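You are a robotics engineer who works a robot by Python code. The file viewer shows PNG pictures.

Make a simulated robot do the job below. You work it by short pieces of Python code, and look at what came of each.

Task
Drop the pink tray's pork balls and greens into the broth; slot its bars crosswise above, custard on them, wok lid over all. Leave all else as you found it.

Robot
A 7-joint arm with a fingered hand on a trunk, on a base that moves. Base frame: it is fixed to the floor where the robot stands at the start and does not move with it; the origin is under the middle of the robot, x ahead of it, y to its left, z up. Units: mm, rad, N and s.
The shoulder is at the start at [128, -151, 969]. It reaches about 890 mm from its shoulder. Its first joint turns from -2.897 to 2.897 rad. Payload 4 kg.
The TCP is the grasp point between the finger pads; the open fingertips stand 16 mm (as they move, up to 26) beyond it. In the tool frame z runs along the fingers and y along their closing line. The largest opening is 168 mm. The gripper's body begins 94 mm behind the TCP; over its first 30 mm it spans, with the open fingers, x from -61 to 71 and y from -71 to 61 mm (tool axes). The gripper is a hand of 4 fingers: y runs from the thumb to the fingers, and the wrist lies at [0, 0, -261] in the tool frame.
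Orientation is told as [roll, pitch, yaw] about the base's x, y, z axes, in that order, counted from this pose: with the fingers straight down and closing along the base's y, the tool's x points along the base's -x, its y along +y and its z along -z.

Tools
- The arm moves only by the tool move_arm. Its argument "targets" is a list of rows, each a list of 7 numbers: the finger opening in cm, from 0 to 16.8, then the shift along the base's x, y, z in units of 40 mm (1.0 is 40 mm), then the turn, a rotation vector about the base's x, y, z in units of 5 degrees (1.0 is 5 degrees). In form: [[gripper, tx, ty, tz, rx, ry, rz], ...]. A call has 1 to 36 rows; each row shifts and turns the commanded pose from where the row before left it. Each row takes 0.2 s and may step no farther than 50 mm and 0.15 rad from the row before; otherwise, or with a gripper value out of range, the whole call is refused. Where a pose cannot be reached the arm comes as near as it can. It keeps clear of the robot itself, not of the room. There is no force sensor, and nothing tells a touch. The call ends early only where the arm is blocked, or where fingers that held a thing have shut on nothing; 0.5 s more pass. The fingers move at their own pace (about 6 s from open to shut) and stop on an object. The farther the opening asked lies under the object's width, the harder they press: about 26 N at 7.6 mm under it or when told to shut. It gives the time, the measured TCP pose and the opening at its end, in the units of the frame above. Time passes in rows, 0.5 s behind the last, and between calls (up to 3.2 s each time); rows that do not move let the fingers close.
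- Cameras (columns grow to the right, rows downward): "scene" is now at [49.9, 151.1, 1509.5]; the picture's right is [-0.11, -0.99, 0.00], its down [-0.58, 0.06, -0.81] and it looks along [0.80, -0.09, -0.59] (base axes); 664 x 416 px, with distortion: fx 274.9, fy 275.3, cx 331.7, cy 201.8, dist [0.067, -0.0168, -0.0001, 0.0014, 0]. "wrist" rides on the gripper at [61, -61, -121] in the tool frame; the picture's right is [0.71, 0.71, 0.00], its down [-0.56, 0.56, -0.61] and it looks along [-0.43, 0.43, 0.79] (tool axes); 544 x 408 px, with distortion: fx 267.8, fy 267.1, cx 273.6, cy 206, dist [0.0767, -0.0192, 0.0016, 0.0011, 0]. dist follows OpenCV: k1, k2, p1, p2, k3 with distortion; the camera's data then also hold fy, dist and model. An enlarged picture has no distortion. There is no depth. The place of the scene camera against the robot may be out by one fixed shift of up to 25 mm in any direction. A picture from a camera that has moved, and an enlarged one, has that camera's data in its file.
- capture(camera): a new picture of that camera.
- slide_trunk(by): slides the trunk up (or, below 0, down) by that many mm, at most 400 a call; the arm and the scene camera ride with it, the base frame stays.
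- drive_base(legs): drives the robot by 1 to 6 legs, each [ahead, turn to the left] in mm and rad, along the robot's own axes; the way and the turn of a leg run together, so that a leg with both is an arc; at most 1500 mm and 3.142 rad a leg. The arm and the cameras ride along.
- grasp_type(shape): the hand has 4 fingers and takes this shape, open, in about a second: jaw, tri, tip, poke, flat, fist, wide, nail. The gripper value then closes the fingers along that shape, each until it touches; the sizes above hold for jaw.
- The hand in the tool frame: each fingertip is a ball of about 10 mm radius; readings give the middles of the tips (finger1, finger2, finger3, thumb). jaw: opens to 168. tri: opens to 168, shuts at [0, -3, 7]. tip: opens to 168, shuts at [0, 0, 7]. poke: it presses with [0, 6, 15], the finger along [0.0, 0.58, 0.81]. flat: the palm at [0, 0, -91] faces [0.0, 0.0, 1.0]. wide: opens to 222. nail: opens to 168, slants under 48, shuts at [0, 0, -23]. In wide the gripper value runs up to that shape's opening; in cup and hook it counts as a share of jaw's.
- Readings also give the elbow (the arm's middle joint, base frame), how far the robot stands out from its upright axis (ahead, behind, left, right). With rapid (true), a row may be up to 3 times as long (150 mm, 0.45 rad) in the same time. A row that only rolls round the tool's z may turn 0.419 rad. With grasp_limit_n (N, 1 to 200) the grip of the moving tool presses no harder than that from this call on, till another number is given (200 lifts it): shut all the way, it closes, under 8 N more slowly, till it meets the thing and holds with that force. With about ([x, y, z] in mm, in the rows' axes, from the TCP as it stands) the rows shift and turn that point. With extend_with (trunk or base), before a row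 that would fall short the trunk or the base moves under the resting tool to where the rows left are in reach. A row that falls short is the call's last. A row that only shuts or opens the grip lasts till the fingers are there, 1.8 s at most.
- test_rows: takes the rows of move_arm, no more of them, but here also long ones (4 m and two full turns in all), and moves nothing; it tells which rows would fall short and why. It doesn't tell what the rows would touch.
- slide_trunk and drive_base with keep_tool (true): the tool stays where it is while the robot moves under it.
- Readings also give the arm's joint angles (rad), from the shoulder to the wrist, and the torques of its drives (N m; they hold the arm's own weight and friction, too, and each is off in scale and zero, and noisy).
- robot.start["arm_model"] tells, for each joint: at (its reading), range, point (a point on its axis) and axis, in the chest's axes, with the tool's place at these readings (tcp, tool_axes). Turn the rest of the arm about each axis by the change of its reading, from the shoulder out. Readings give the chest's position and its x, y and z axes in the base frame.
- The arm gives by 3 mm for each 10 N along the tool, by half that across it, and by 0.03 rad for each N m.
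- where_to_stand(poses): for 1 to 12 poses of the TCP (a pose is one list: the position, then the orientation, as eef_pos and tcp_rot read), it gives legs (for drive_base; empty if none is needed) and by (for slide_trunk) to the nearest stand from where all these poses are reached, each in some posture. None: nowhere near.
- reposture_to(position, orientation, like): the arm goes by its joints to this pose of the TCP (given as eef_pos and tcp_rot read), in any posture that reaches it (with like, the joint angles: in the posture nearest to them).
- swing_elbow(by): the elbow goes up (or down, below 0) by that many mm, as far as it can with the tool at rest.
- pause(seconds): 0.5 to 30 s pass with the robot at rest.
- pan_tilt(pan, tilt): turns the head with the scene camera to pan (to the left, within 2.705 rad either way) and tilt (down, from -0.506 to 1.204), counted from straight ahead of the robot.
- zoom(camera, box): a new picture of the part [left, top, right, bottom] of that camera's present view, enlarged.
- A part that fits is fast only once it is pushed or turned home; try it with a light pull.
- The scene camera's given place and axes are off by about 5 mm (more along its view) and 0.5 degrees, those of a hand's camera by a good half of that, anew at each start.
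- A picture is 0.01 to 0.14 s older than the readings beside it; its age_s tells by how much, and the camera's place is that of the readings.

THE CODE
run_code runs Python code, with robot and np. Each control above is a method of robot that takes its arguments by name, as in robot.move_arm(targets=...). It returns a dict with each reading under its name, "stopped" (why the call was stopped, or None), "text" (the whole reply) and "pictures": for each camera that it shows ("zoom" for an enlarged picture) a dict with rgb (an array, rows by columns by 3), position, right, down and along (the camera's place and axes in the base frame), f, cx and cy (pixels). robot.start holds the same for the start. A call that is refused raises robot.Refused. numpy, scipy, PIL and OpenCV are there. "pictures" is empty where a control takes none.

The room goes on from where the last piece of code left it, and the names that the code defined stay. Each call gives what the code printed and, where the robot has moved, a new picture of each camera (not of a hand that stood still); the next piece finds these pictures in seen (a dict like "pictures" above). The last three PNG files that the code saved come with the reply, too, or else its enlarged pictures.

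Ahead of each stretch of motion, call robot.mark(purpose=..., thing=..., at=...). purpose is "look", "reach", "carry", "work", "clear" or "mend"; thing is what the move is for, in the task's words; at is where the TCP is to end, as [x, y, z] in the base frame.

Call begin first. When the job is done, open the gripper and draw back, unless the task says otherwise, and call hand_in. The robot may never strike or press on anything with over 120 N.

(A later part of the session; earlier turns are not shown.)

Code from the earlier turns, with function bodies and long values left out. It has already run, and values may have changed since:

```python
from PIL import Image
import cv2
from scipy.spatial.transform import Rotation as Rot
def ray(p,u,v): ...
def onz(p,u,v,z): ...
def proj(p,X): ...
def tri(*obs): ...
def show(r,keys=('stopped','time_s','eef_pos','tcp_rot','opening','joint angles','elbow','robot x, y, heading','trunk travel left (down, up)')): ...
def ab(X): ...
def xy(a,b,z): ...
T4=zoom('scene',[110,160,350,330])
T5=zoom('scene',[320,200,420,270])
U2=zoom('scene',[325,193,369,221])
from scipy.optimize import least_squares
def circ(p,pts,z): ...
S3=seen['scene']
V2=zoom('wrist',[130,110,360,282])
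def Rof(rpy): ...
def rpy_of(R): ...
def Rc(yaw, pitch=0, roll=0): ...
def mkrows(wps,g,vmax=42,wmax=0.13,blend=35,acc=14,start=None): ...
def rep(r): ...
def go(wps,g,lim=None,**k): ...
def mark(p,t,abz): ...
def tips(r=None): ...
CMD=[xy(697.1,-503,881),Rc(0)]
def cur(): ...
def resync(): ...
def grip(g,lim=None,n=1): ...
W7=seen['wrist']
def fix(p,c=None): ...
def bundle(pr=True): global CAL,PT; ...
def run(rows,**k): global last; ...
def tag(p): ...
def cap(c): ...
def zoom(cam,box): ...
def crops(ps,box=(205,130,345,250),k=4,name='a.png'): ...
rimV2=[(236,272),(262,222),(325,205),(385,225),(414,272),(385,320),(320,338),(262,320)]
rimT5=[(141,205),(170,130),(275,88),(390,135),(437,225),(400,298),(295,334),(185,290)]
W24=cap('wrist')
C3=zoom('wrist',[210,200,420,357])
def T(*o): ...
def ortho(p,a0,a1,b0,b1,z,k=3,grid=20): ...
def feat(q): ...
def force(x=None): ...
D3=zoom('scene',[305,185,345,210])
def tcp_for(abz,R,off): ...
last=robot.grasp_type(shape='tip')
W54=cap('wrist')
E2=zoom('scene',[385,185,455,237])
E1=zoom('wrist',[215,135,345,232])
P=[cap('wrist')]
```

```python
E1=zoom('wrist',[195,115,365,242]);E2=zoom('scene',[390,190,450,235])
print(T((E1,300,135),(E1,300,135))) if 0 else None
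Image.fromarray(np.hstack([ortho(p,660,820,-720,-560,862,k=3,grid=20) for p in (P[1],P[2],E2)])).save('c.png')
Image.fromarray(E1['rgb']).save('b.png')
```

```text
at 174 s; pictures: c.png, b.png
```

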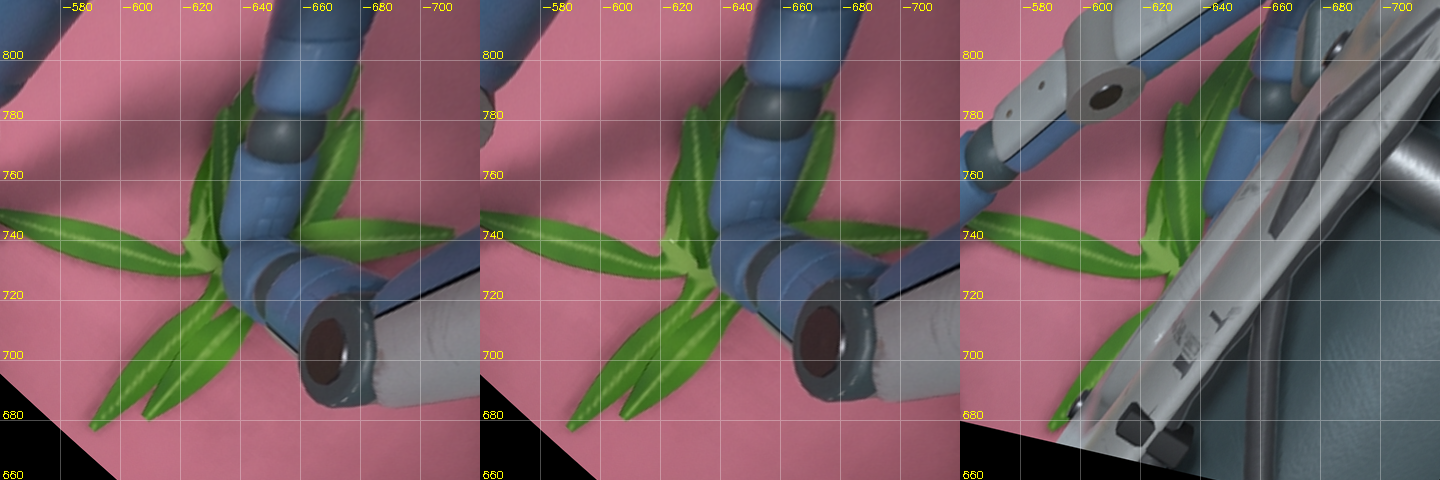

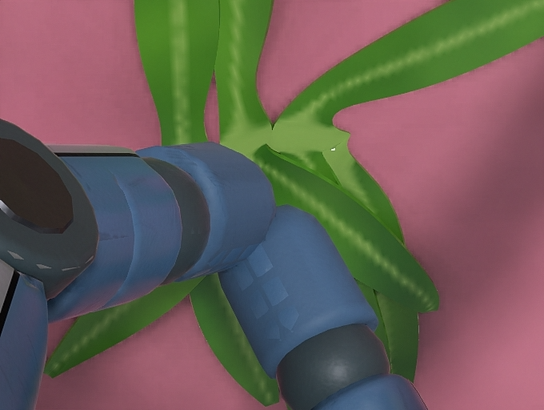

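```python
Rp=Rc(-100,7,-0.3)
mark('mend','second sprig of greens',(733,-665,873))
go([(tcp_for((735,-630,892),Rp,(0,0,7)),Rp),(tcp_for((732.5,-607,888),Rp,(0,0,7)),None)],12,vmax=10,acc=6,wmax=0.06,blend=5,lim=200)
print([ab(t) for t in tips()])
assert ab(tips()[2])[2]>ab(tips()[0])[2]>ab(tips()[1])[2]
go([(tcp_for((732.5,-607,872),Rp,(0,0,7)),None)],0,vmax=6,acc=5,lim=5)
print(force(),[ab(t) for t in tips()])
P=[cap('wrist')];crops(P,box=(170,60,460,310),k=2)
```

```text
stop None t 176.0 abz [ 732.3 -607.7  895.5] rpy [  -0.5    6.9 -100.2] open 11.1 q [0.358, 0.23, 0.461, 1.864, -0.164, 0.867, -0.312] trunk 2.0
   err [-0.1  0.1  0.6]
[array([ 754.4, -487.7,  922.7]), array([ 747.3, -609.2,  888.5]), array([ 710.5, -729.9,  893.8]), array([ 717.3, -603.9,  888.7])]
Traceback (most recent call last):
  File "code78", line 6, in <module>
    assert ab(tips()[2])[2]>ab(tips()[0])[2]>ab(tips()[1])[2]
           ^^^^^^^^^^^^^^^^^^^^^^^^^^^^^^^^^^^^^^^^^^^^^^^^^^
AssertionError
at 176 s; pictures: scene, wrist
```

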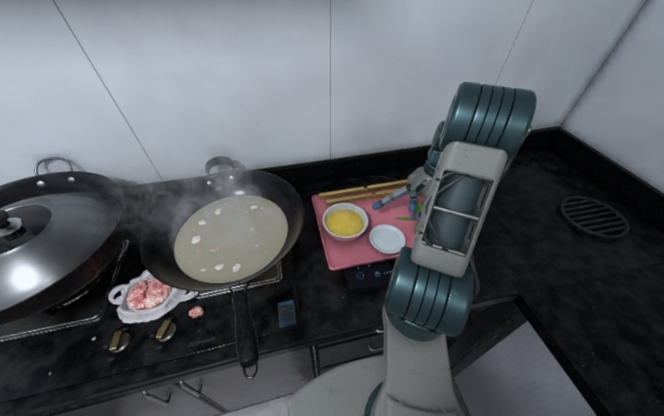

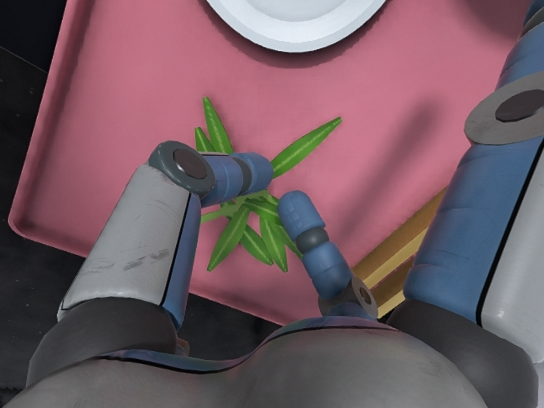

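```python
E1=zoom('wrist',[170,140,370,290])
Image.fromarray(np.hstack([ortho(E1,670,820,-750,-580,862,k=4,grid=10)])).save('c.png')
Image.fromarray(E1['rgb']).save('b.png')
Rp=Rc(-100,-7,-0.3)
go([(tcp_for((732.5,-607,886),Rp,(0,0,7)),Rp),(tcp_for((732.5,-607,872),Rp,(0,0,7)),None)],12,vmax=8,acc=6,wmax=0.07,blend=3)
print(force(),[ab(t) for t in tips()])
```

```text
stop None t 177.7 abz [ 733.1 -607.1  878.4] rpy [  -0.2   -6.6 -100.1] open 11.1 q [0.251, 0.161, 0.44, 1.97, 0.15, 0.698, -0.358] trunk 2.0
   err [ 0.4 -0.9 -0.5]
(np.float64(-0.3), np.float64(0.3)) [array([ 755.6, -484.1,  876.3]), array([ 747.9, -610.3,  871.4]), array([ 711.9, -726.3,  905.8]), array([ 717.8, -604.9,  871.5])]
at 178 s; pictures: scene, wrist, c.png, b.png
```

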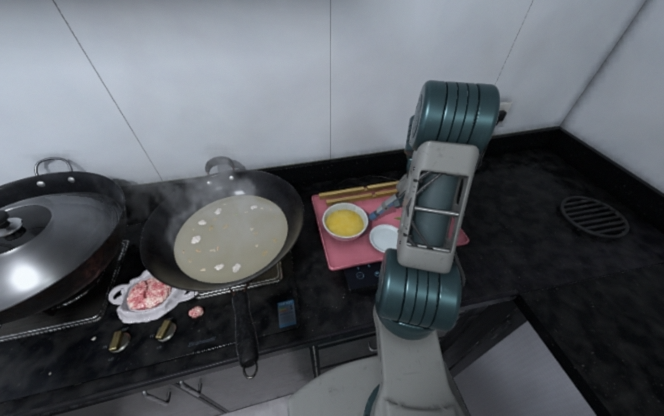

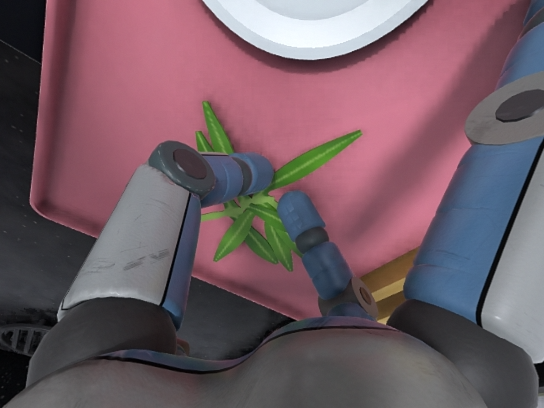

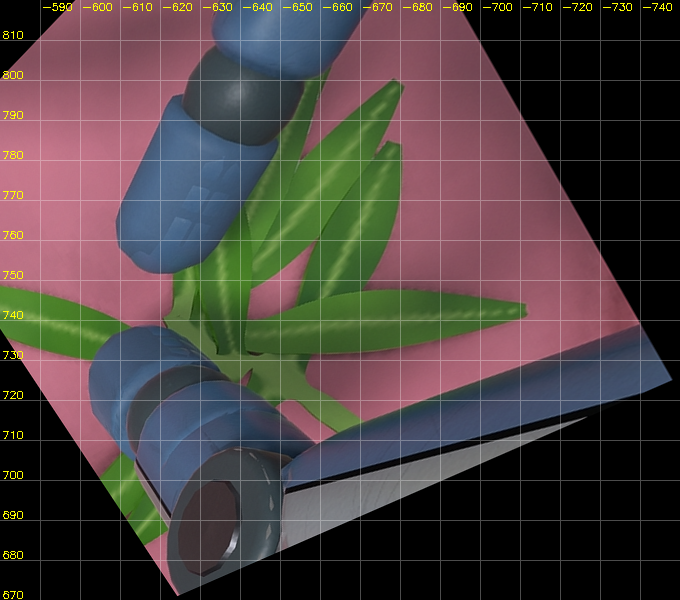

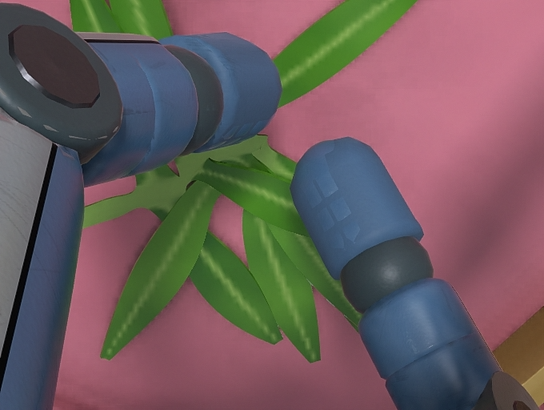

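```python
def tgo(*a,**k):
    try: go(*a,**k);return True
    except RuntimeError: return False
P=[]
tgo([(tcp_for((734.5,-607,870),Rp,(0,0,7)),None)],0,vmax=1,acc=1,lim=5)
ok=tgo([(tcp_for((734.5,-607,864.8),Rp,(0,0,7)),None)],0,vmax=4,acc=4)
print(force(),[ab(t) for t in tips()]);P.append(cap('wrist'))
if ok:
    ok=tgo([(tcp_for((734.5,-640,864.8),Rp,(0,0,7)),None)],0,vmax=7,acc=4)
    print(force(),[ab(t) for t in tips()]);P.append(cap('wrist'))
crops(P,box=(170,90,420,330),k=2)
```

```text
stop None t 179.0 abz [ 734.5 -606.5  877.7] rpy [  -0.1   -6.6 -100.1] open 0.0 q [0.25, 0.159, 0.447, 1.962, 0.148, 0.698, -0.354] trunk 2.0
   err [-0.2 -0.3  0.8]
stop None t 180.0 abz [ 735.4 -606.2  875. ] rpy [   0.1   -6.5 -100.1] open 0.0 q [0.251, 0.161, 0.456, 1.962, 0.141, 0.691, -0.353] trunk 2.0
   err [0.7 0.  3.3]
(np.float64(6.9), np.float64(5.2)) [array([ 754.6, -497.7,  864. ]), array([ 743.2, -608.4,  868.8]), array([ 716.7, -712.5,  888.2]), array([ 728.4, -606.1,  869. ])]
stop None t 181.5 abz [ 736.7 -634.2  875.5] rpy [ -0.1  -5.9 -99.7] open 0.0 q [0.304, 0.168, 0.496, 1.892, 0.131, 0.721, -0.412] trunk 2.0
   err [2.  5.  3.8]
(np.float64(7.8), np.float64(2.4)) [array([ 754.5, -529.2,  866.1]), array([ 744.4, -636.3,  869.2]), array([ 719.2, -734.9,  882.7]), array([ 730.1, -633.9,  868.8])]
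at 182 s; pictures: scene, wrist, a.png
```

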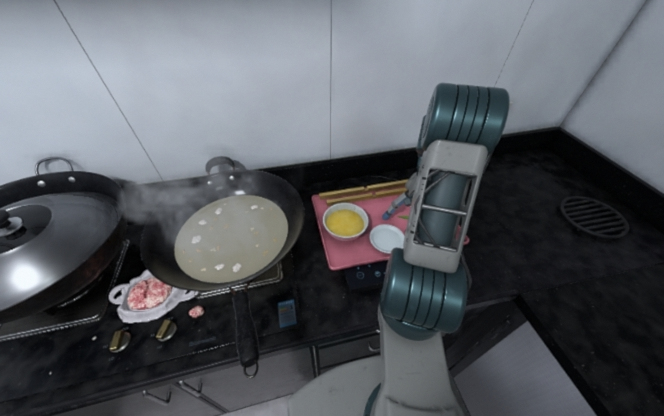

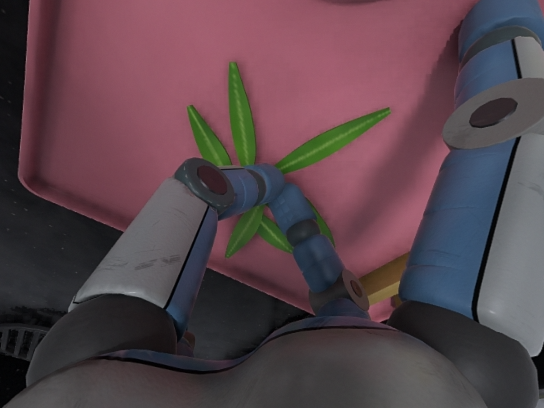

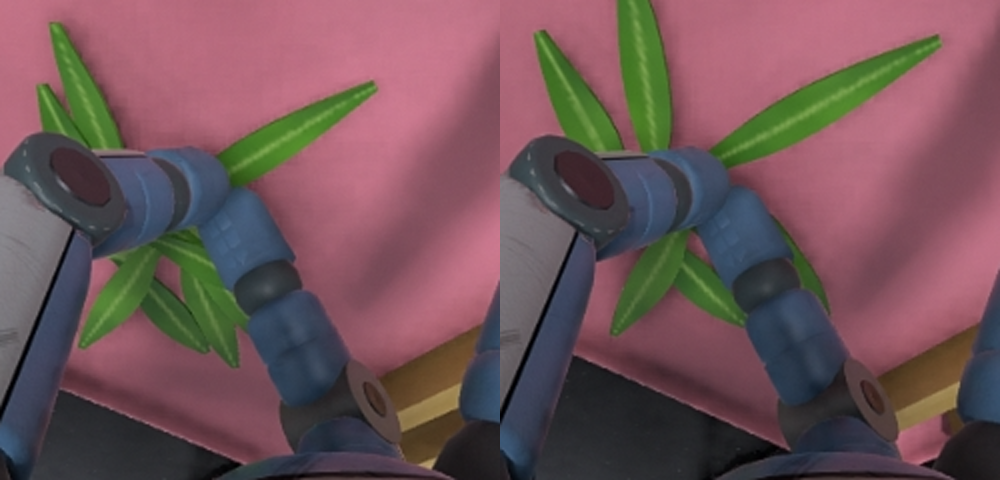

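```python
Rp=Rc(-100,-3.5,-0.3)
P=[cap('wrist')]
ok=tgo([(tcp_for((734.5,-643,864.8),Rp,(0,0,7)),Rp),(tcp_for((734.5,-668,864.8),Rp,(0,0,7)),None)],0,vmax=6,acc=4,wmax=0.08,blend=1)
print(force(),[ab(t) for t in tips()]);P.append(cap('wrist'))
crops(P,box=(170,90,420,330),k=2)
E1=zoom('wrist',[185,180,325,285]);E2=zoom('scene',[415,195,485,247])
Image.fromarray(E1['rgb']).save('b.png');Image.fromarray(E2['rgb']).save('c.png')
```

```text
stop None t 183.0 abz [ 735.8 -665.2  875.5] rpy [  0.   -3.2 -99.9] open 0.0 q [0.367, 0.183, 0.543, 1.805, 0.075, 0.77, -0.454] trunk 2.0
   err [1.2 2.4 3.7]
(np.float64(6.5), np.float64(1.5)) [array([ 753.3, -565.3,  868.2]), array([ 743.6, -667. ,  869.2]), array([ 717.9, -766.1,  877.9]), array([ 729.3, -664.6,  868.7])]
at 183 s; pictures: scene, wrist, a.png, b.png, c.png
```

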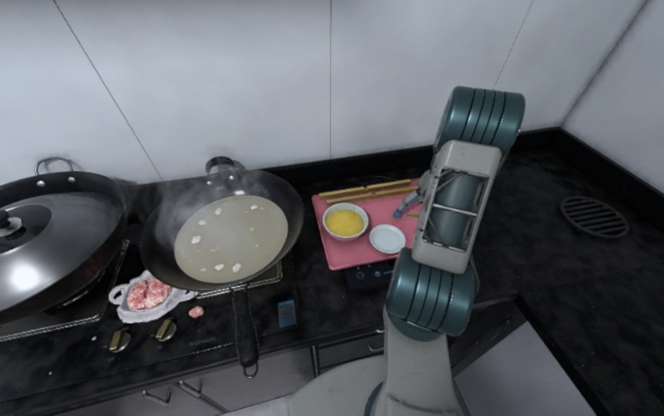

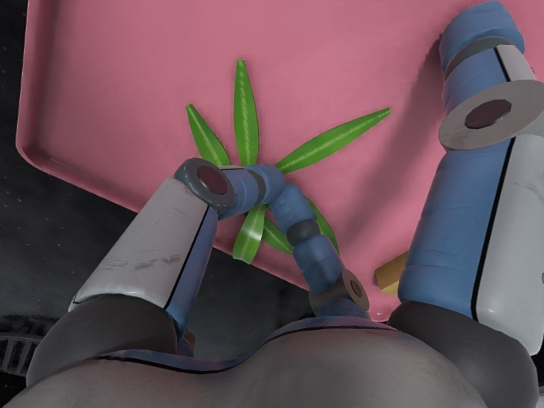

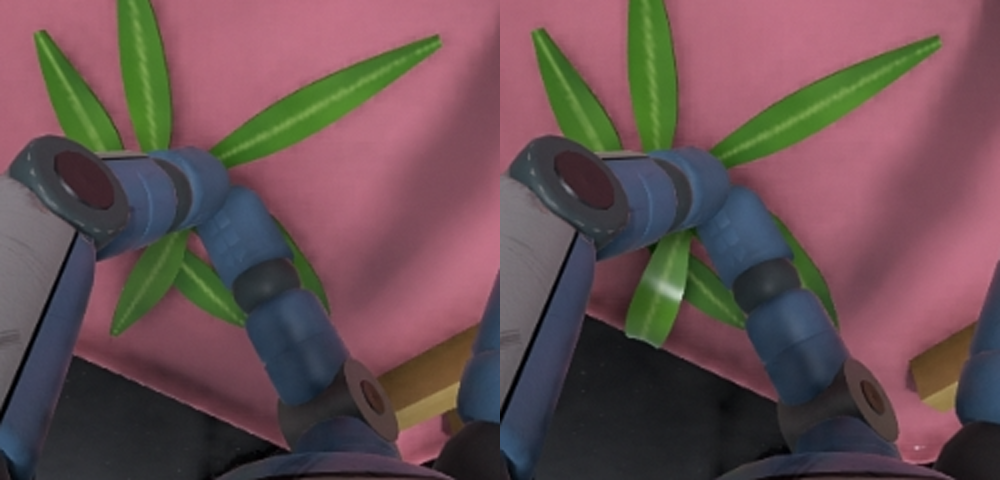

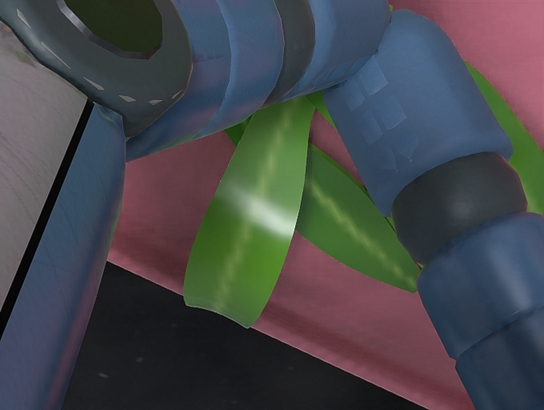

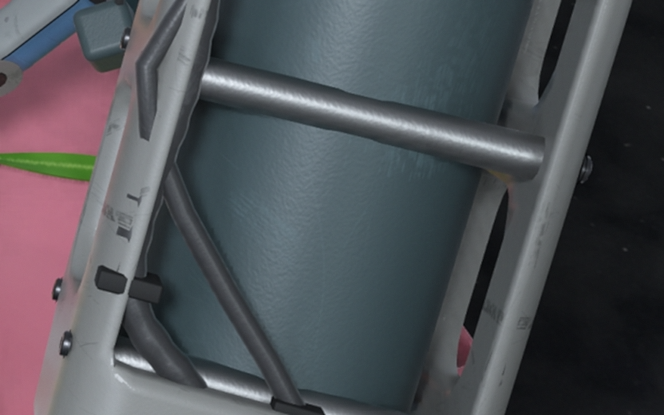

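```python
P=[]
ok=tgo([(tcp_for((734.5,-676,864.8),Rp,(0,0,7)),None)],0,vmax=4,acc=4)
P.append(cap('wrist'));F1=zoom('wrist',[185,180,325,285])
ok=tgo([(tcp_for((735,-674.5,876),Rp,(0,0,7)),None),(tcp_for((735,-674.5,902),Rp,(0,0,7)),Rc(-92))],lambda s:0 if s<0.3 else 26,vmax=8,acc=4,blend=3,lim=200)
print(force(),[ab(t) for t in tips()]);P.append(cap('wrist'))
crops(P,box=(170,90,420,330),k=2)
F2=zoom('wrist',[175,160,315,265]);E2=zoom('scene',[415,195,485,247])
Image.fromarray(np.hstack([F1['rgb'],F2['rgb']])).save('b.png')
```

```text
stop None t 183.9 abz [ 734.9 -672.7  875.8] rpy [   0.2   -3.3 -100. ] open 0.0 q [0.377, 0.185, 0.555, 1.785, 0.075, 0.777, -0.464] trunk 2.0
   err [0.3 2.9 4. ]
stop None t 185.6 abz [ 736.  -673.2  909.3] rpy [  0.1   0.2 -92.2] open 26.5 q [0.421, 0.176, 0.496, 1.737, -0.005, 0.909, -0.578] trunk 2.0
   err [0.9 0.9 0.3]
(np.float64(0.9), np.float64(-1.3)) [array([ 741.1, -549.3,  922.5]), array([ 757.9, -673.5,  902.3]), array([ 731.7, -796.5,  921.2]), array([ 714.3, -671.7,  903.6])]
at 186 s; pictures: scene, wrist, a.png, b.png
```

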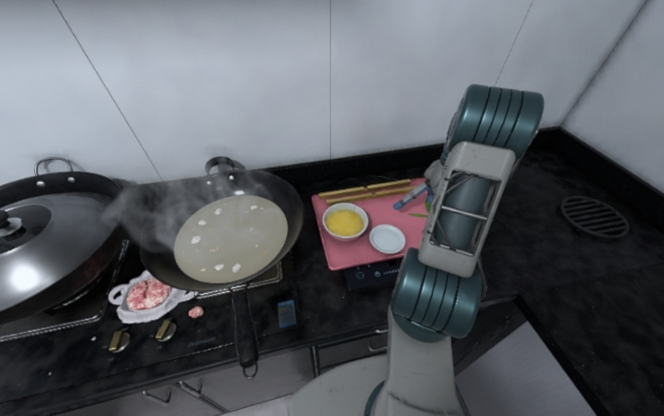

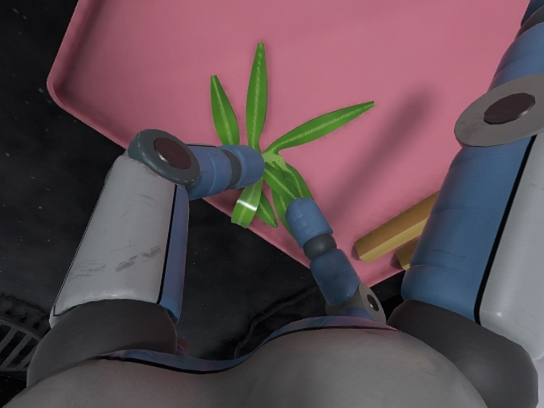

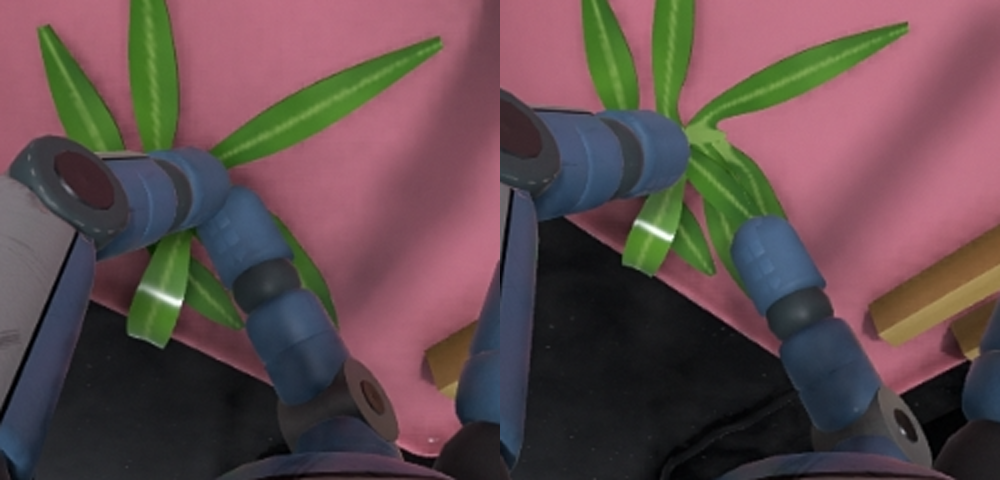

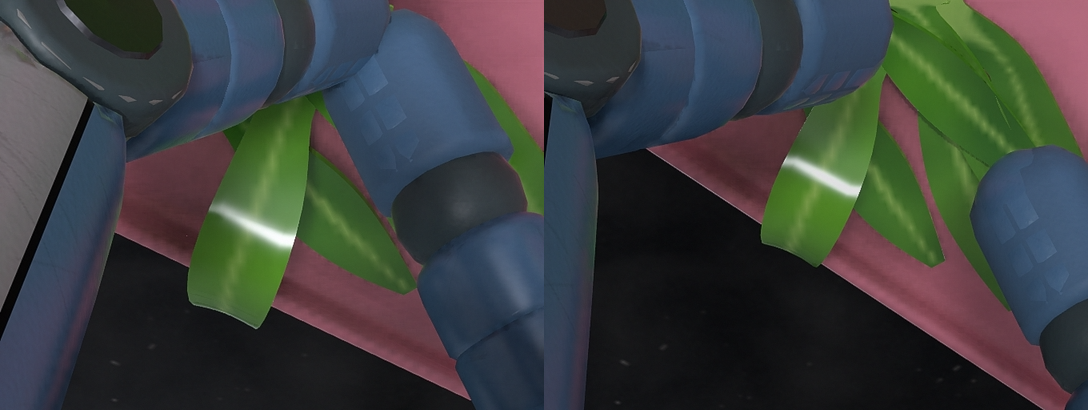

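```python
print(T((F1,212,207),(F2,242,160)),T((F1,295,243),(F2,314,193)),T((F1,190,301),(F2,218,241)),T((F1,260,328),(F2,273,266)))
mark('mend','second sprig of greens',(740,-698,877))
go([((740,-698,903),Rc(-45))],36,vmax=13,acc=8,wmax=0.12)
F3=zoom('wrist',[195,120,355,240])
```

```text
(array([ 739.3, -718.3,  865.8]), [0.0, 0.0]) (array([ 752.4, -710.8,  872.2]), [0.2, 0.2]) (array([ 743.2, -728.5,  878.5]), [0.1, 0.1]) (array([ 754.7, -724.8,  880.5]), [0.5, 0.5])
stop None t 187.7 abz [ 741.4 -697.5  903.5] rpy [  0.2   0.2 -44.7] open 36.1 q [0.555, 0.03, 0.564, 1.649, -0.007, 0.932, -1.393] trunk 2.0
   err [1.4 0.5 0.5]
at 188 s; pictures: scene, wrist, 308_zoom.png
```

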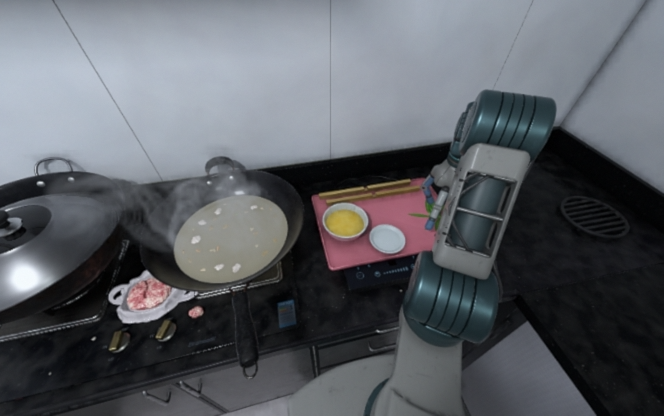

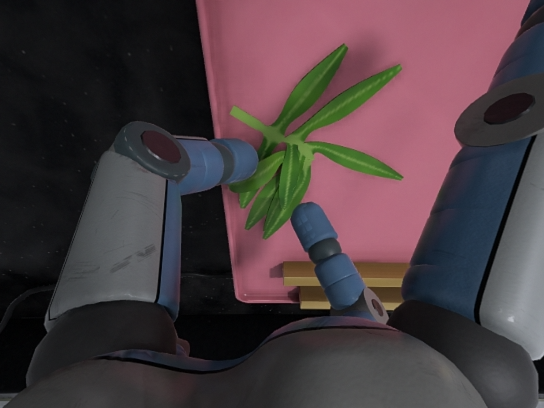

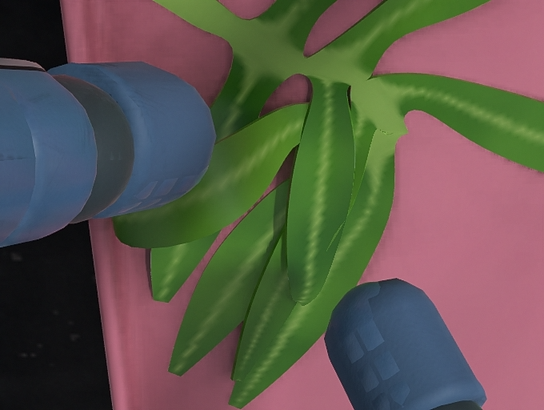

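```python
def curve(pa,ptsa,pb,ptsb):
    B=np.array(ptsb,float);t=np.linspace(0,len(B)-1,120);Bi=np.stack([np.interp(t,range(len(B)),B[:,k]) for k in (0,1)],1)
    fa,fb=fix(pa),fix(pb)
    for u,v in ptsa:
        res=[tri((fa,u,v),(fb,*q)) for q in Bi];i=int(np.argmin([e[0] for X,e in res]));print('  ',(u,v),ab(res[i][0]),res[i][1][0],i)
print('far');curve(F3,[(300,145),(270,185),(235,222),(190,243),(150,248),(120,238)],F2,[(340,60),(338,80),(332,140),(314,193),(290,240),(273,266)])
print('near');curve(F3,[(270,112),(240,130),(215,145)],F2,[(285,70),(262,112),(242,160),(222,205),(218,241)])
print('mid');curve(F3,[(285,135),(255,155),(215,185)],F2,[(315,90),(300,125),(278,178),(255,225),(245,250)])
print('rim',[ab(onz(fix(F3),u,v,z)) for u,v,z in [(60,0,868),(108,400,868),(100,0,861),(140,400,861)]])
```

```text
far
   (300, 145) [ 740.9 -691.5  865.9] 0.1 24
   (270, 185) [ 745.  -697.4  874.4] 0.0 47
   (235, 222) [ 746.1 -703.8  885.7] 0.0 75
   (190, 243) [ 747.7 -711.8  890.2] 0.0 100
   (150, 248) [ 750.6 -719.3  887.6] 0.1 119
   (120, 238) [ 755.9 -726.7  876.6] 0.0 116
near
   (270, 112) [ 731.3 -697.6  871.3] 0.0 12
   (240, 130) [ 731.9 -703.   877.1] 0.0 38
   (215, 145) [ 733.1 -707.4  880.5] 0.0 56
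mid
   (285, 135) [ 737.8 -694.6  868.3] 0.2 0
   (255, 155) [ 739.5 -700.3  872.6] 0.0 30
   (215, 185) [ 740.7 -707.5  881.7] 0.0 62
rim [array([ 711.8, -734.4,  868. ]), array([ 808.8, -735.3,  868. ]), array([ 714.3, -728.6,  861. ]), array([ 815.7, -729. ,  861. ])]
at 188 s; pictures: none, as the robot has not moved
```

```python
P=[]
go([((738.7,-700.5,878.5),None)],32,vmax=10,acc=6);print(force());P.append(cap('wrist'))
try:
    grip(0,10);print(force());P.append(cap('wrist'))
    go([((738,-697,915),None)],0,vmax=10,acc=5)
except RuntimeError: pass
print(last['fingertips']);P.append(cap('wrist'))
crops(P,box=(170,90,390,290),k=2)
```

```text
stop None t 188.9 abz [ 740.5 -701.   877.6] rpy [  0.1   0.2 -44.9] open 31.9 q [0.559, 0.03, 0.613, 1.665, -0.007, 0.867, -1.395] trunk 2.0
   err [ 1.8 -0.5 -0.9]
(np.float64(-0.3), np.float64(-0.1))
stop None t 191.2 abz [ 740.3 -700.9  878. ] rpy [  0.1   0.2 -44.9] open 0.1 q [0.559, 0.03, 0.611, 1.665, -0.007, 0.867, -1.395] trunk 2.0
   err [ 1.6 -0.4 -0.5]
   tips [[110.9, -0.1, -2.9], [-0.6, 8.9, 9.0], [-110.5, 0.0, -3.1], [0.4, -7.2, 9.0]]
(np.float64(0.9), np.float64(-0.3))
stop None t 192.6 abz [ 739.6 -696.2  915.6] rpy [  0.1   0.2 -44.9] open 0.1 q [0.555, 0.03, 0.531, 1.653, -0.007, 0.96, -1.389] trunk 2.0
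   err [1.6 0.8 0.6]
[[97.3, 0.3, 5.3], [-0.6, 8.9, 9.0], [-97.1, 0.4, 5.1], [0.4, -7.2, 9.0]]
at 193 s; pictures: scene, wrist, a.png
```

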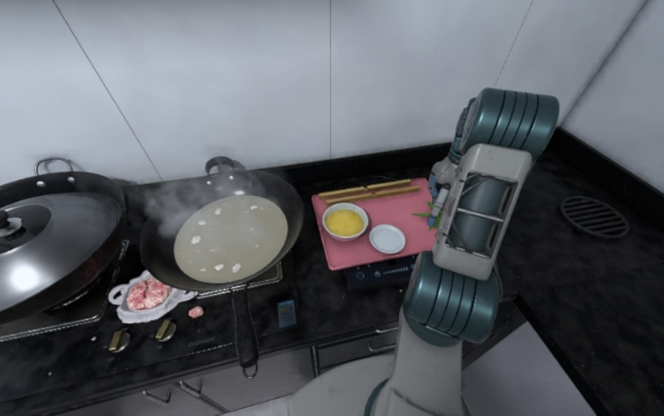

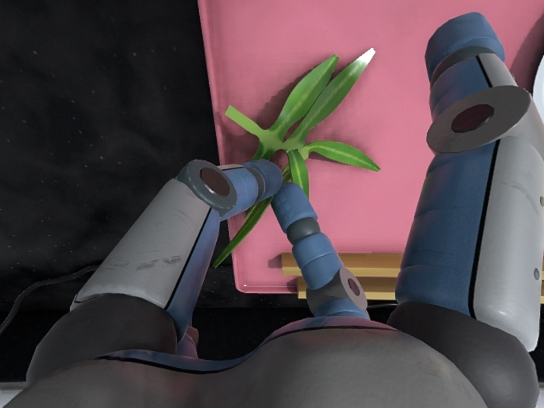

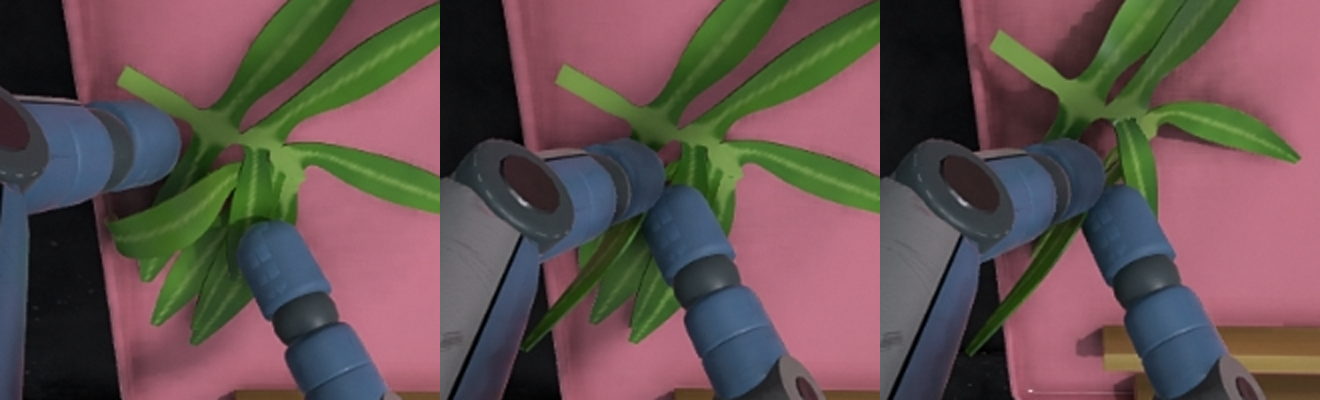

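```python
mark('carry','second sprig of greens',(778,-60,940))
go([((738,-690,980),None),((738,-650,1050),None)],0,vmax=20,acc=6)
```

```text
stop None t 195.5 abz [ 740.1 -649.1 1050.2] rpy [  0.1   0.2 -44.8] open 0.1 q [0.499, 0.01, 0.283, 1.532, -0.017, 1.328, -1.306] trunk 2.0
   err [2.1 0.9 0.2]
at 196 s; pictures: scene, wrist
```

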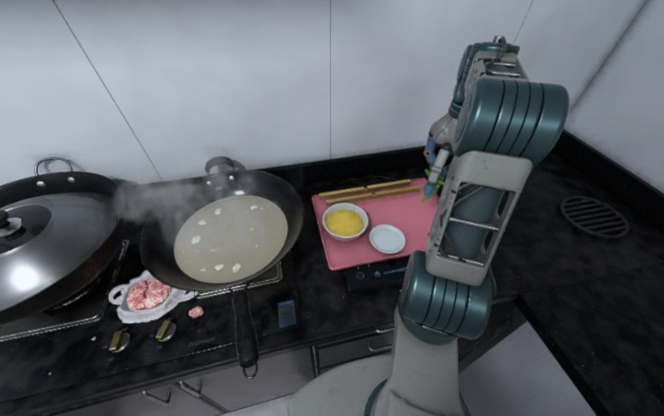

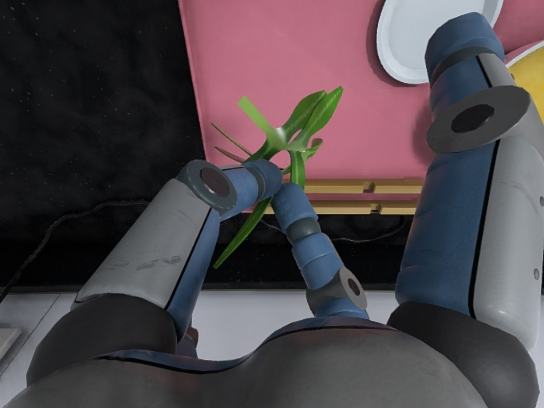

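```python
go([((742,-560,1082),None),((755,-220,1085),None),((775,-75,1055),None),((778,-62,942),None)],0,vmax=32,acc=9)
W60=cap('wrist');C6=zoom('scene',[140,160,320,300])
mark('clear','second sprig of greens',(778,-62,942))
try: grip(34)
except RuntimeError: pass
W61=cap('wrist');C7=zoom('scene',[140,160,320,300])
G1=zoom('scene',[308,165,438,246])
```

```text
stop None t 202.7 abz [777.1 -62.  941.6] rpy [ -0.    0.2 -44.9] open 0.1 q [-0.393, -0.218, 0.567, 1.492, -0.007, 1.08, -0.192] trunk 2.0
   err [-0.9  0.  -0.4]
stop None t 205.3 abz [777.2 -61.9 942. ] rpy [  0.1   0.2 -44.9] open 34.3 q [-0.393, -0.22, 0.565, 1.492, -0.009, 1.08, -0.192] trunk 2.0
   err [-0.8  0.1  0. ]
   tips [[122.8, -0.1, -12.6], [-0.1, 27.2, 8.1], [-124.1, -0.2, -12.1], [-0.5, -27.7, 7.1]]
at 206 s; pictures: scene, wrist, 321_zoom.png, 324_zoom.png, 325_zoom.png
```

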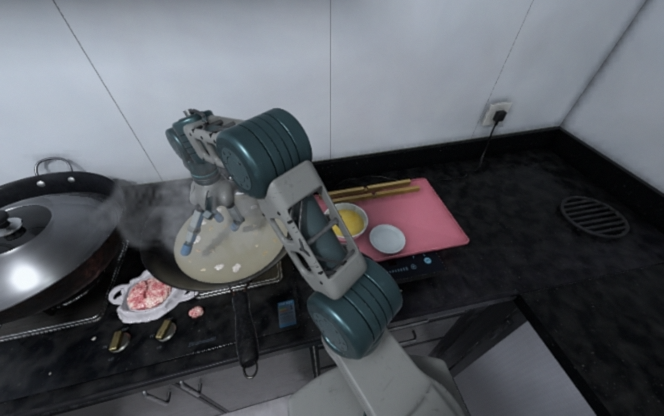

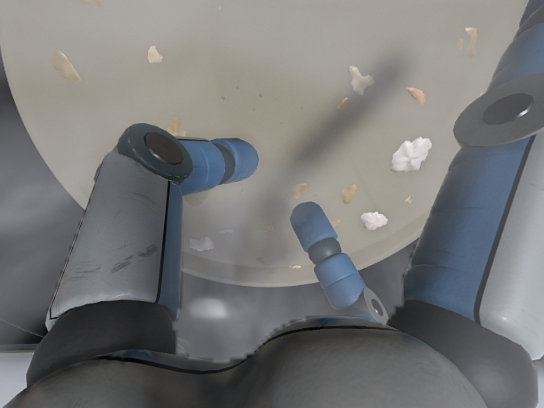

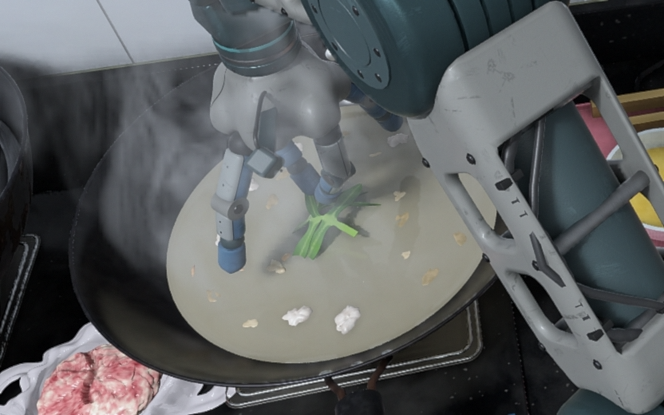

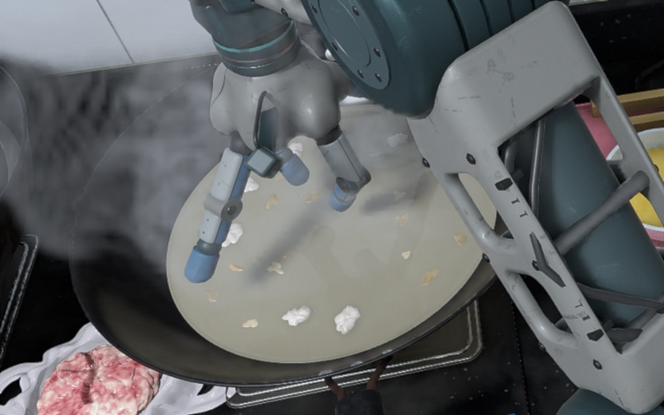

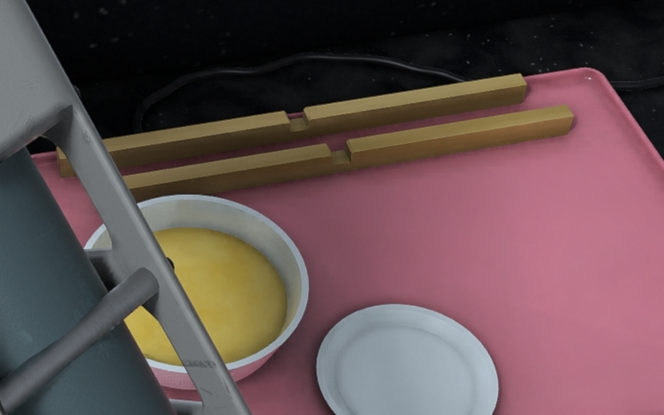

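```python
def oz(p,u,v,z): return ab(onz(fix(p),u,v,z))
for n,p,u,v in [('far TL',D3,230,149),('far FL',D3,240,186),('near TL',D3,348,254),('near FL',D3,359,293),('far FR',G1,526,85),('near FR',G1,574,116),('far nL',G1,289,124),('far nR',G1,307,121),('near nL',G1,331,155),('near nR',G1,351,151)]: print(n,oz(p,u,v,879))
print('bottom',oz(D3,245,244,861),oz(D3,361,350,861))
for z in (865,867,869,871): print(z,'rim outer',oz(D3,200,167,z),oz(G1,560,71,z),oz(C3,30,228,z),oz(U2,90,155,z),oz(W54,205,255,z), oz(F3,84,200,z),oz(G1,630,130,z))
print('rim foot',oz(D3,200,196,861),oz(U2,90,186,861),oz(C3,30,205,861))
G2=zoom('scene',[395,172,435,197])
pts={'T4':(T4,[(201,262),(225,190),(290,130),(380,108),(460,138),(494,215),(470,285),(400,340),(310,359),(230,328)]),
'C7':(C7,[(166,255),(178,305),(230,350),(295,362),(380,345),(445,303),(480,260),(185,200),(215,168)]),
'W7':(W7,[(20,5),(27,65),(52,128),(100,186),(200,247),(260,255),(350,229),(400,197),(438,152)]),
'W61':(W61,[(5,75),(35,145),(80,205),(200,278),(265,286),(310,283),(380,260),(415,239)]),
'W24':(W24,[(0,135),(40,190),(80,226),(200,284),(280,295),(380,270)])}
for k,(p,q) in pts.items(): print(k,[circ(fix(p),q,z) for z in (892,897,902)])
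```

```text
far TL [ 895.1 -340.3  879. ]
far FL [ 883.7 -340.2  879. ]
near TL [ 859.  -358.1  879. ]
near FL [ 847.5 -357.9  879. ]
far FR [ 882.8 -668.6  879. ]
near FR [ 846.4 -687.   879. ]
far nL [ 882.2 -497.2  879. ]
far nR [ 882.2 -509.8  879. ]
near nL [ 847.6 -514.9  879. ]
near nR [ 848.2 -529.   879. ]
bottom [ 884.2 -340.8  861. ] [ 848.3 -358.3  861. ]
865 rim outer [ 905.3 -335.3  865. ] [ 905.3 -707.9  865. ] [ 905.2 -699.3  865. ] [ 904.8 -336.6  865. ] [ 681.9 -736.6  865. ] [ 754.6 -735.4  865. ] [ 838.  -727.9  865. ]
867 rim outer [ 903.3 -334.9  867. ] [ 903.2 -706.5  867. ] [ 902.4 -698.7  867. ] [ 903.1 -336.3  867. ] [ 680.7 -734.6  867. ] [ 753.3 -735.   867. ] [ 836.2 -726.4  867. ]
869 rim outer [ 901.3 -334.6  869. ] [ 901.2 -705.   869. ] [ 899.6 -698.1  869. ] [ 901.4 -335.9  869. ] [ 679.5 -732.5  869. ] [ 752.1 -734.6  869. ] [ 834.4 -724.9  869. ]
871 rim outer [ 899.3 -334.3  871. ] [ 899.2 -703.6  871. ] [ 896.8 -697.5  871. ] [ 899.7 -335.6  871. ] [ 678.3 -730.5  871. ] [ 750.8 -734.1  871. ] [ 832.6 -723.4  871. ]
rim foot [ 900.6 -334.2  861. ] [ 899.6 -335.5  861. ] [ 894.1 -698.7  861. ]
T4 [(array([776.7, -67. , 154.2]), np.float64(3.5)), (array([773.2, -68.2, 153. ]), np.float64(3.5)), (array([769.8, -69.4, 151.7]), np.float64(3.4))]
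C7 [(array([779.2, -66.9, 155. ]), np.float64(1.9)), (array([774.9, -68.1, 153.8]), np.float64(1.8)), (array([770.6, -69.4, 152.6]), np.float64(1.8))]
W7 [(array([779.3, -65.6, 155. ]), np.float64(4.2)), (array([777.7, -66.7, 151.4]), np.float64(4.1)), (array([776. , -67.8, 147.7]), np.float64(4.0))]
W61 [(array([779.7, -66.9, 156. ]), np.float64(1.3)), (array([777.1, -66.7, 151.6]), np.float64(1.3)), (array([774.6, -66.6, 147.1]), np.float64(1.2))]
W24 [(array([775.3, -65.2, 155.4]), np.float64(2.2)), (array([773.8, -63.5, 150.4]), np.float64(2.2)), (array([772.2, -61.6, 145.4]), np.float64(2.1))]
at 206 s; pictures: 327_zoom.png
```

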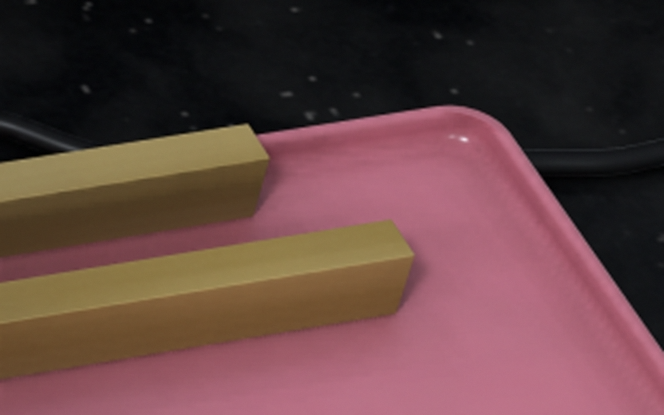

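```python
def ell(P):
    P=np.array(P)
    def f(q):
        d=P-q[:2];t=np.arctan2(d[:,1],d[:,0]);return np.linalg.norm(d,axis=1)-(q[2]+q[3]*np.cos(2*t)+q[4]*np.sin(2*t))
    s=least_squares(f,[*P.mean(0),150,0,0],loss='soft_l1',f_scale=.5);q=s.x
    return q[:3].round(1),'amp',np.hypot(q[3],q[4]).round(1),'long axis',(np.degrees(np.arctan2(q[4],q[3]))/2).round(0),'res',np.percentile(np.abs(s.fun),90).round(1)
print(ell([oz(T4,u,v,893)[:2] for u,v in pts['T4'][1]]))
print(ell([oz(p,u,v,893)[:2] for k,(p,q) in pts.items() if k!='T4' for u,v in q]))
rimT4=[(112,260),(135,178),(200,100),(300,50),(385,40),(480,70),(541,170),(515,265),(440,340),(280,394),(180,372),(130,325)]
for z in (950,955,960): print(z,ell([oz(T4,u,v,z)[:2] for u,v in rimT4]))
print('bowl',ell([oz(T5,u,v,902.5)[:2] for u,v in rimT5]),ell([oz(V2,u,v,902.5)[:2] for u,v in rimV2]))
Image.fromarray(np.hstack([ortho(p,560,1000,-290,150,893,k=1.4,grid=50) for p in (T4,S3)])).save('c.png')
```

```text
(array([776.5, -66.7, 154. ]), 'amp', np.float64(1.9), 'long axis', np.float64(26.0), 'res', np.float64(2.1))
(array([778.4, -66.3, 154.9]), 'amp', np.float64(0.7), 'long axis', np.float64(37.0), 'res', np.float64(3.0))
950 (array([783.1, -64.4, 209.8]), 'amp', np.float64(1.2), 'long axis', np.float64(20.0), 'res', np.float64(2.1))
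955 (array([779.3, -65.8, 208. ]), 'amp', np.float64(1.2), 'long axis', np.float64(21.0), 'res', np.float64(2.1))
960 (array([775.4, -67.1, 206.2]), 'amp', np.float64(1.2), 'long axis', np.float64(21.0), 'res', np.float64(2.1))
bowl (array([ 745.8, -391.2,   67.1]), 'amp', np.float64(0.9), 'long axis', np.float64(19.0), 'res', np.float64(1.0)) (array([ 747.9, -391.9,   67.9]), 'amp', np.float64(0.2), 'long axis', np.float64(-16.0), 'res', np.float64(1.1))
at 206 s; pictures: c.png
```

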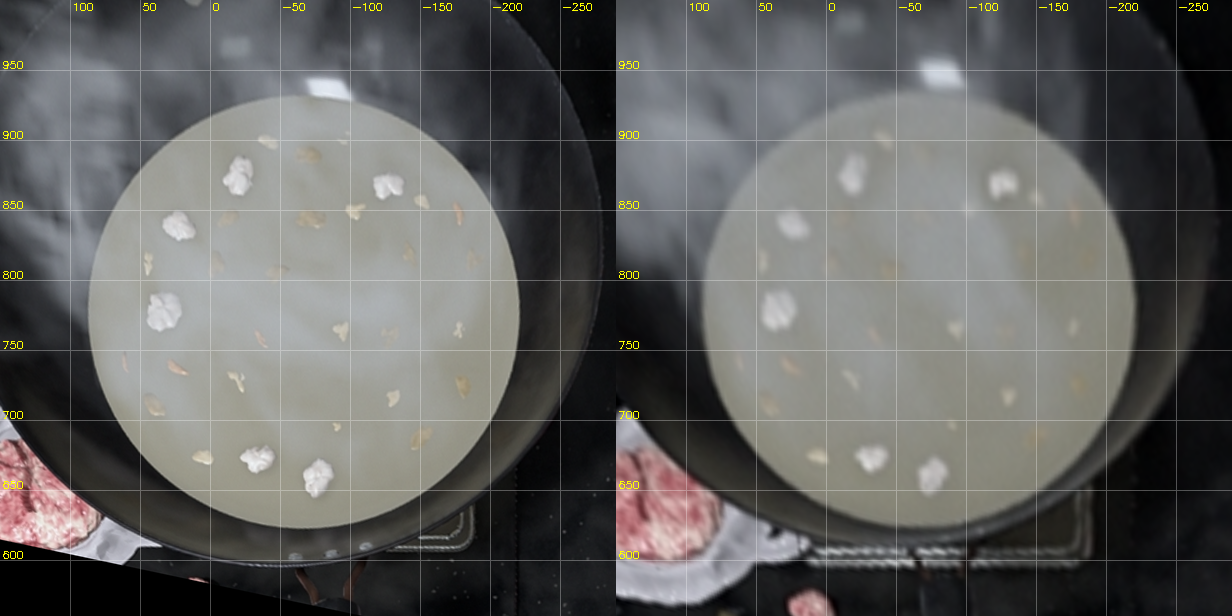

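```python
mark('reach','first bar',(889,-504,881))
rows=mkrows([((780,-80,1020),None),((865,-420,1015),None),((889,-504,945),None),((889,-504,903),Rc(-45))],32,vmax=30,acc=10)
print(robot.test_rows(targets=rows)['text'])
last=robot.grasp_type(shape='jaw')
run(rows,grasp_limit_n=200)
print(last['fingertips'],[ab(t) for t in tips()])
H1=zoom('wrist',[190,115,370,250])
def annot(p,pts=(),name='a.png',tipz=None):
    im=p['rgb'].copy();q=fix(p)
    for t in tips(p['rd']):
        u,v=proj(q,t)[0];cv2.circle(im,(int(u),int(v)),int(9.3*p['f']/np.dot(t-p['position'],p['along'])),(255,255,0),1)
        if tipz: u,v=proj(q,[t[0],t[1],tipz])[0];cv2.circle(im,(int(u),int(v)),3,(255,0,0),-1)
    for X in pts:
        u,v=proj(q,xy(*X))[0];cv2.circle(im,(int(round(u)),int(round(v))),2,(0,255,255),-1)
    Image.fromarray(im).save(name)
annot(H1,tipz=879)
```

```text
every row is in reach
fingertips at the last pose, as now bent (base frame): [[565.0, -706.0, 916.0], [635.0, -812.0, 897.0], [654.0, -937.0, 915.0], [584.0, -831.0, 897.0]]
stop None t 211.6 abz [ 890.  -504.6  903.8] rpy [  0.1   0.2 -44.9] open 30.7 q [0.199, -0.01, 0.791, 1.255, -0.01, 1.096, -0.99] trunk 2.0
   err [ 1.  -0.6  0.8]
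[[24.8, 0.2, 6.5], [-0.3, 25.9, 7.9], [-24.4, -0.3, 7.5], [0.0, -25.2, 7.0]] [array([ 872.6, -486.9,  897.4]), array([ 908.5, -486.4,  896. ]), array([ 907.1, -522. ,  896.2]), array([ 872.2, -522.4,  896.7])]
at 212 s; pictures: scene, wrist, a.png
```

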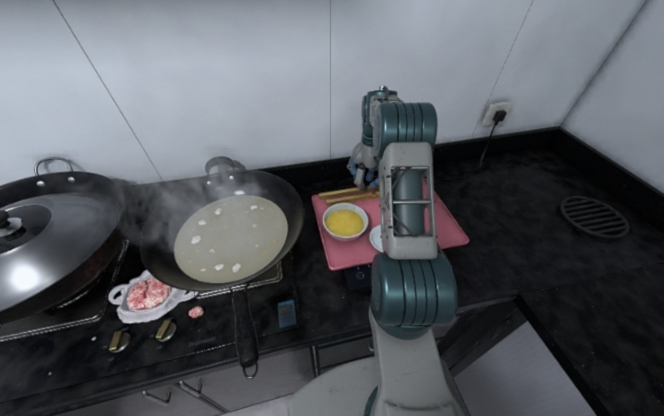

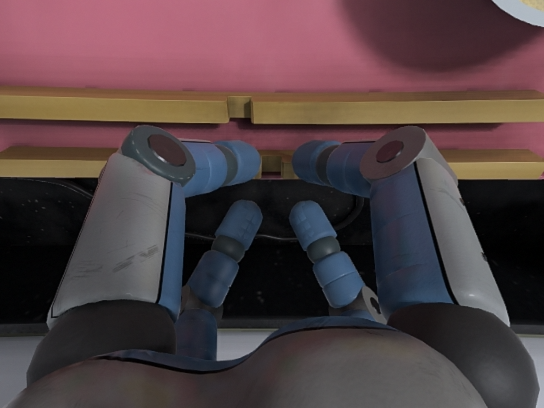

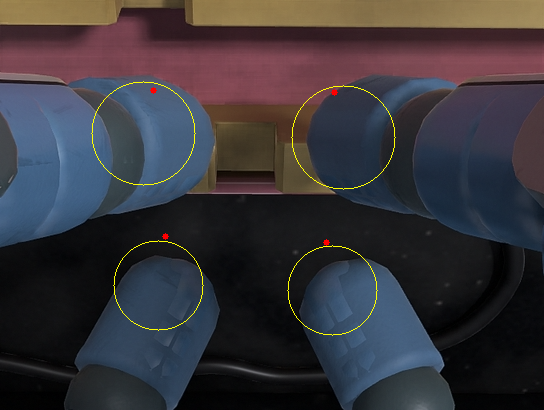

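```python
allw=[v for k,v in list(globals().items()) if isinstance(v,dict) and 'rgb' in v and 'rd' in v and v['rgb'].shape[1]==544]
uniq={p['rd']['time_s']:p for p in allw}.values()
PT_=np.array([Rof(p['rd']['tcp_rot']).T@(p['position']-np.array(p['rd']['eef_pos'])) for p in uniq])
RT_=Rot.from_matrix([Rof(p['rd']['tcp_rot']).T@np.array([p['right'],p['down'],p['along']]).T for p in uniq])
CT_P=PT_.mean(0);CT_R=RT_.mean().as_matrix();print(len(PT_),CT_P,PT_.std(0),CT_R.T.round(4))
def intool(p,pose=None):
    """picture with the calibrated fixed mount, at a given tool pose"""
    P,R=pose if pose is not None else (np.array(p['rd']['eef_pos']),Rof(p['rd']['tcp_rot']))
    q=dict(p);q['position']=P+R@CT_P;q['right'],q['down'],q['along']=(R@CT_R).T
    return q
H1t=intool(H1);annot(H1t,tipz=879)
for z in (875,877,879):
    print(z,'far bar',oz(H1t,283,143,z),oz(H1t,283,194,z),'near back edge',oz(H1t,186,25,z),oz(H1t,116,24,z),'notch floor',oz(H1t,217,122,z-9),oz(H1t,275,122,z-9),'bottom',oz(H1t,250,104,z-18))
print(ab(last['eef_pos']),ab(CMD[0]))
```

```text
49 [  62.36737244  -60.4746555  -121.21554779] [1.11873085 1.28361783 0.91543717] [[ 0.7071  0.7071  0.0001]
 [-0.5577  0.5577 -0.6147]
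 [-0.4347  0.4346  0.7887]]
875 far bar [ 885.6 -498.   875. ] [ 898.1 -497.6  875. ] near back edge [ 860.5 -517.2  875. ] [ 860.4 -530.5  875. ] notch floor [ 885.4 -512.1  866. ] [ 885.3 -499.5  866. ] bottom [ 885.5 -504.9  857. ]
877 far bar [ 884.5 -498.1  877. ] [ 896.9 -497.7  877. ] near back edge [ 859.7 -517.   877. ] [ 859.6 -530.2  877. ] notch floor [ 884.4 -512.   868. ] [ 884.3 -499.5  868. ] bottom [ 884.5 -504.9  859. ]
879 far bar [ 883.4 -498.2  879. ] [ 895.6 -497.8  879. ] near back edge [ 859.  -516.9  879. ] [ 858.9 -529.8  879. ] notch floor [ 883.4 -511.9  870. ] [ 883.3 -499.6  870. ] bottom [ 883.5 -504.9  861. ]
[ 890.  -504.6  903.8] [ 889. -504.  903.]
at 212 s; pictures: a.png
```

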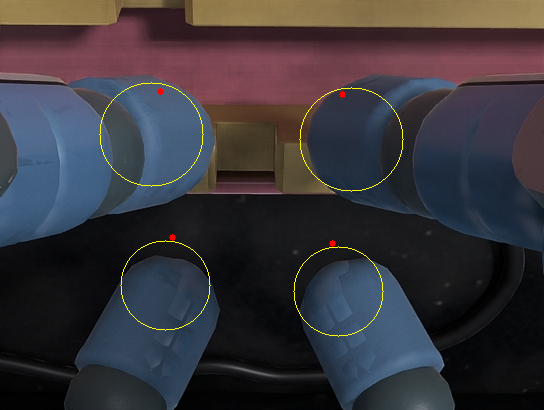

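```python
CT_P=CT_P-0.8*CT_R[:,0]
go([((889.3,-505.6,880.3),None)],31,vmax=9,acc=5);print(force(),[ab(t) for t in tips()])
H2=zoom('wrist',[190,115,370,250])
grip(0,6);print(force())
H3=zoom('wrist',[190,115,370,250])
Image.fromarray(np.hstack([H2['rgb'],H3['rgb']])).save('a.png')
```

```text
stop None t 212.7 abz [ 888.8 -505.3  881.4] rpy [  0.1   0.2 -44.9] open 31.1 q [0.201, -0.01, 0.829, 1.269, -0.01, 1.045, -0.993] trunk 2.0
   err [-0.5  0.3  1.1]
(np.float64(0.1), np.float64(1.0)) [array([ 871.4, -487.7,  875. ]), array([ 905.9, -486.9,  875. ]), array([ 905.9, -522.7,  873.8]), array([ 871. , -523.1,  874.3])]
stop None t 213.8 abz [ 891.7 -504.6  881.2] rpy [  0.3   0.  -44.8] open 20.6 q [0.201, -0.01, 0.829, 1.267, -0.01, 1.042, -0.993] trunk 2.0
   err [2.4 1.  0.9]
   tips [[17.9, 0.3, 6.6], [0.5, 20.7, 6.3], [-19.8, 0.2, 7.2], [-0.7, -17.7, 6.3]]
(np.float64(2.0), np.float64(4.7))
at 214 s; pictures: scene, wrist, a.png
```

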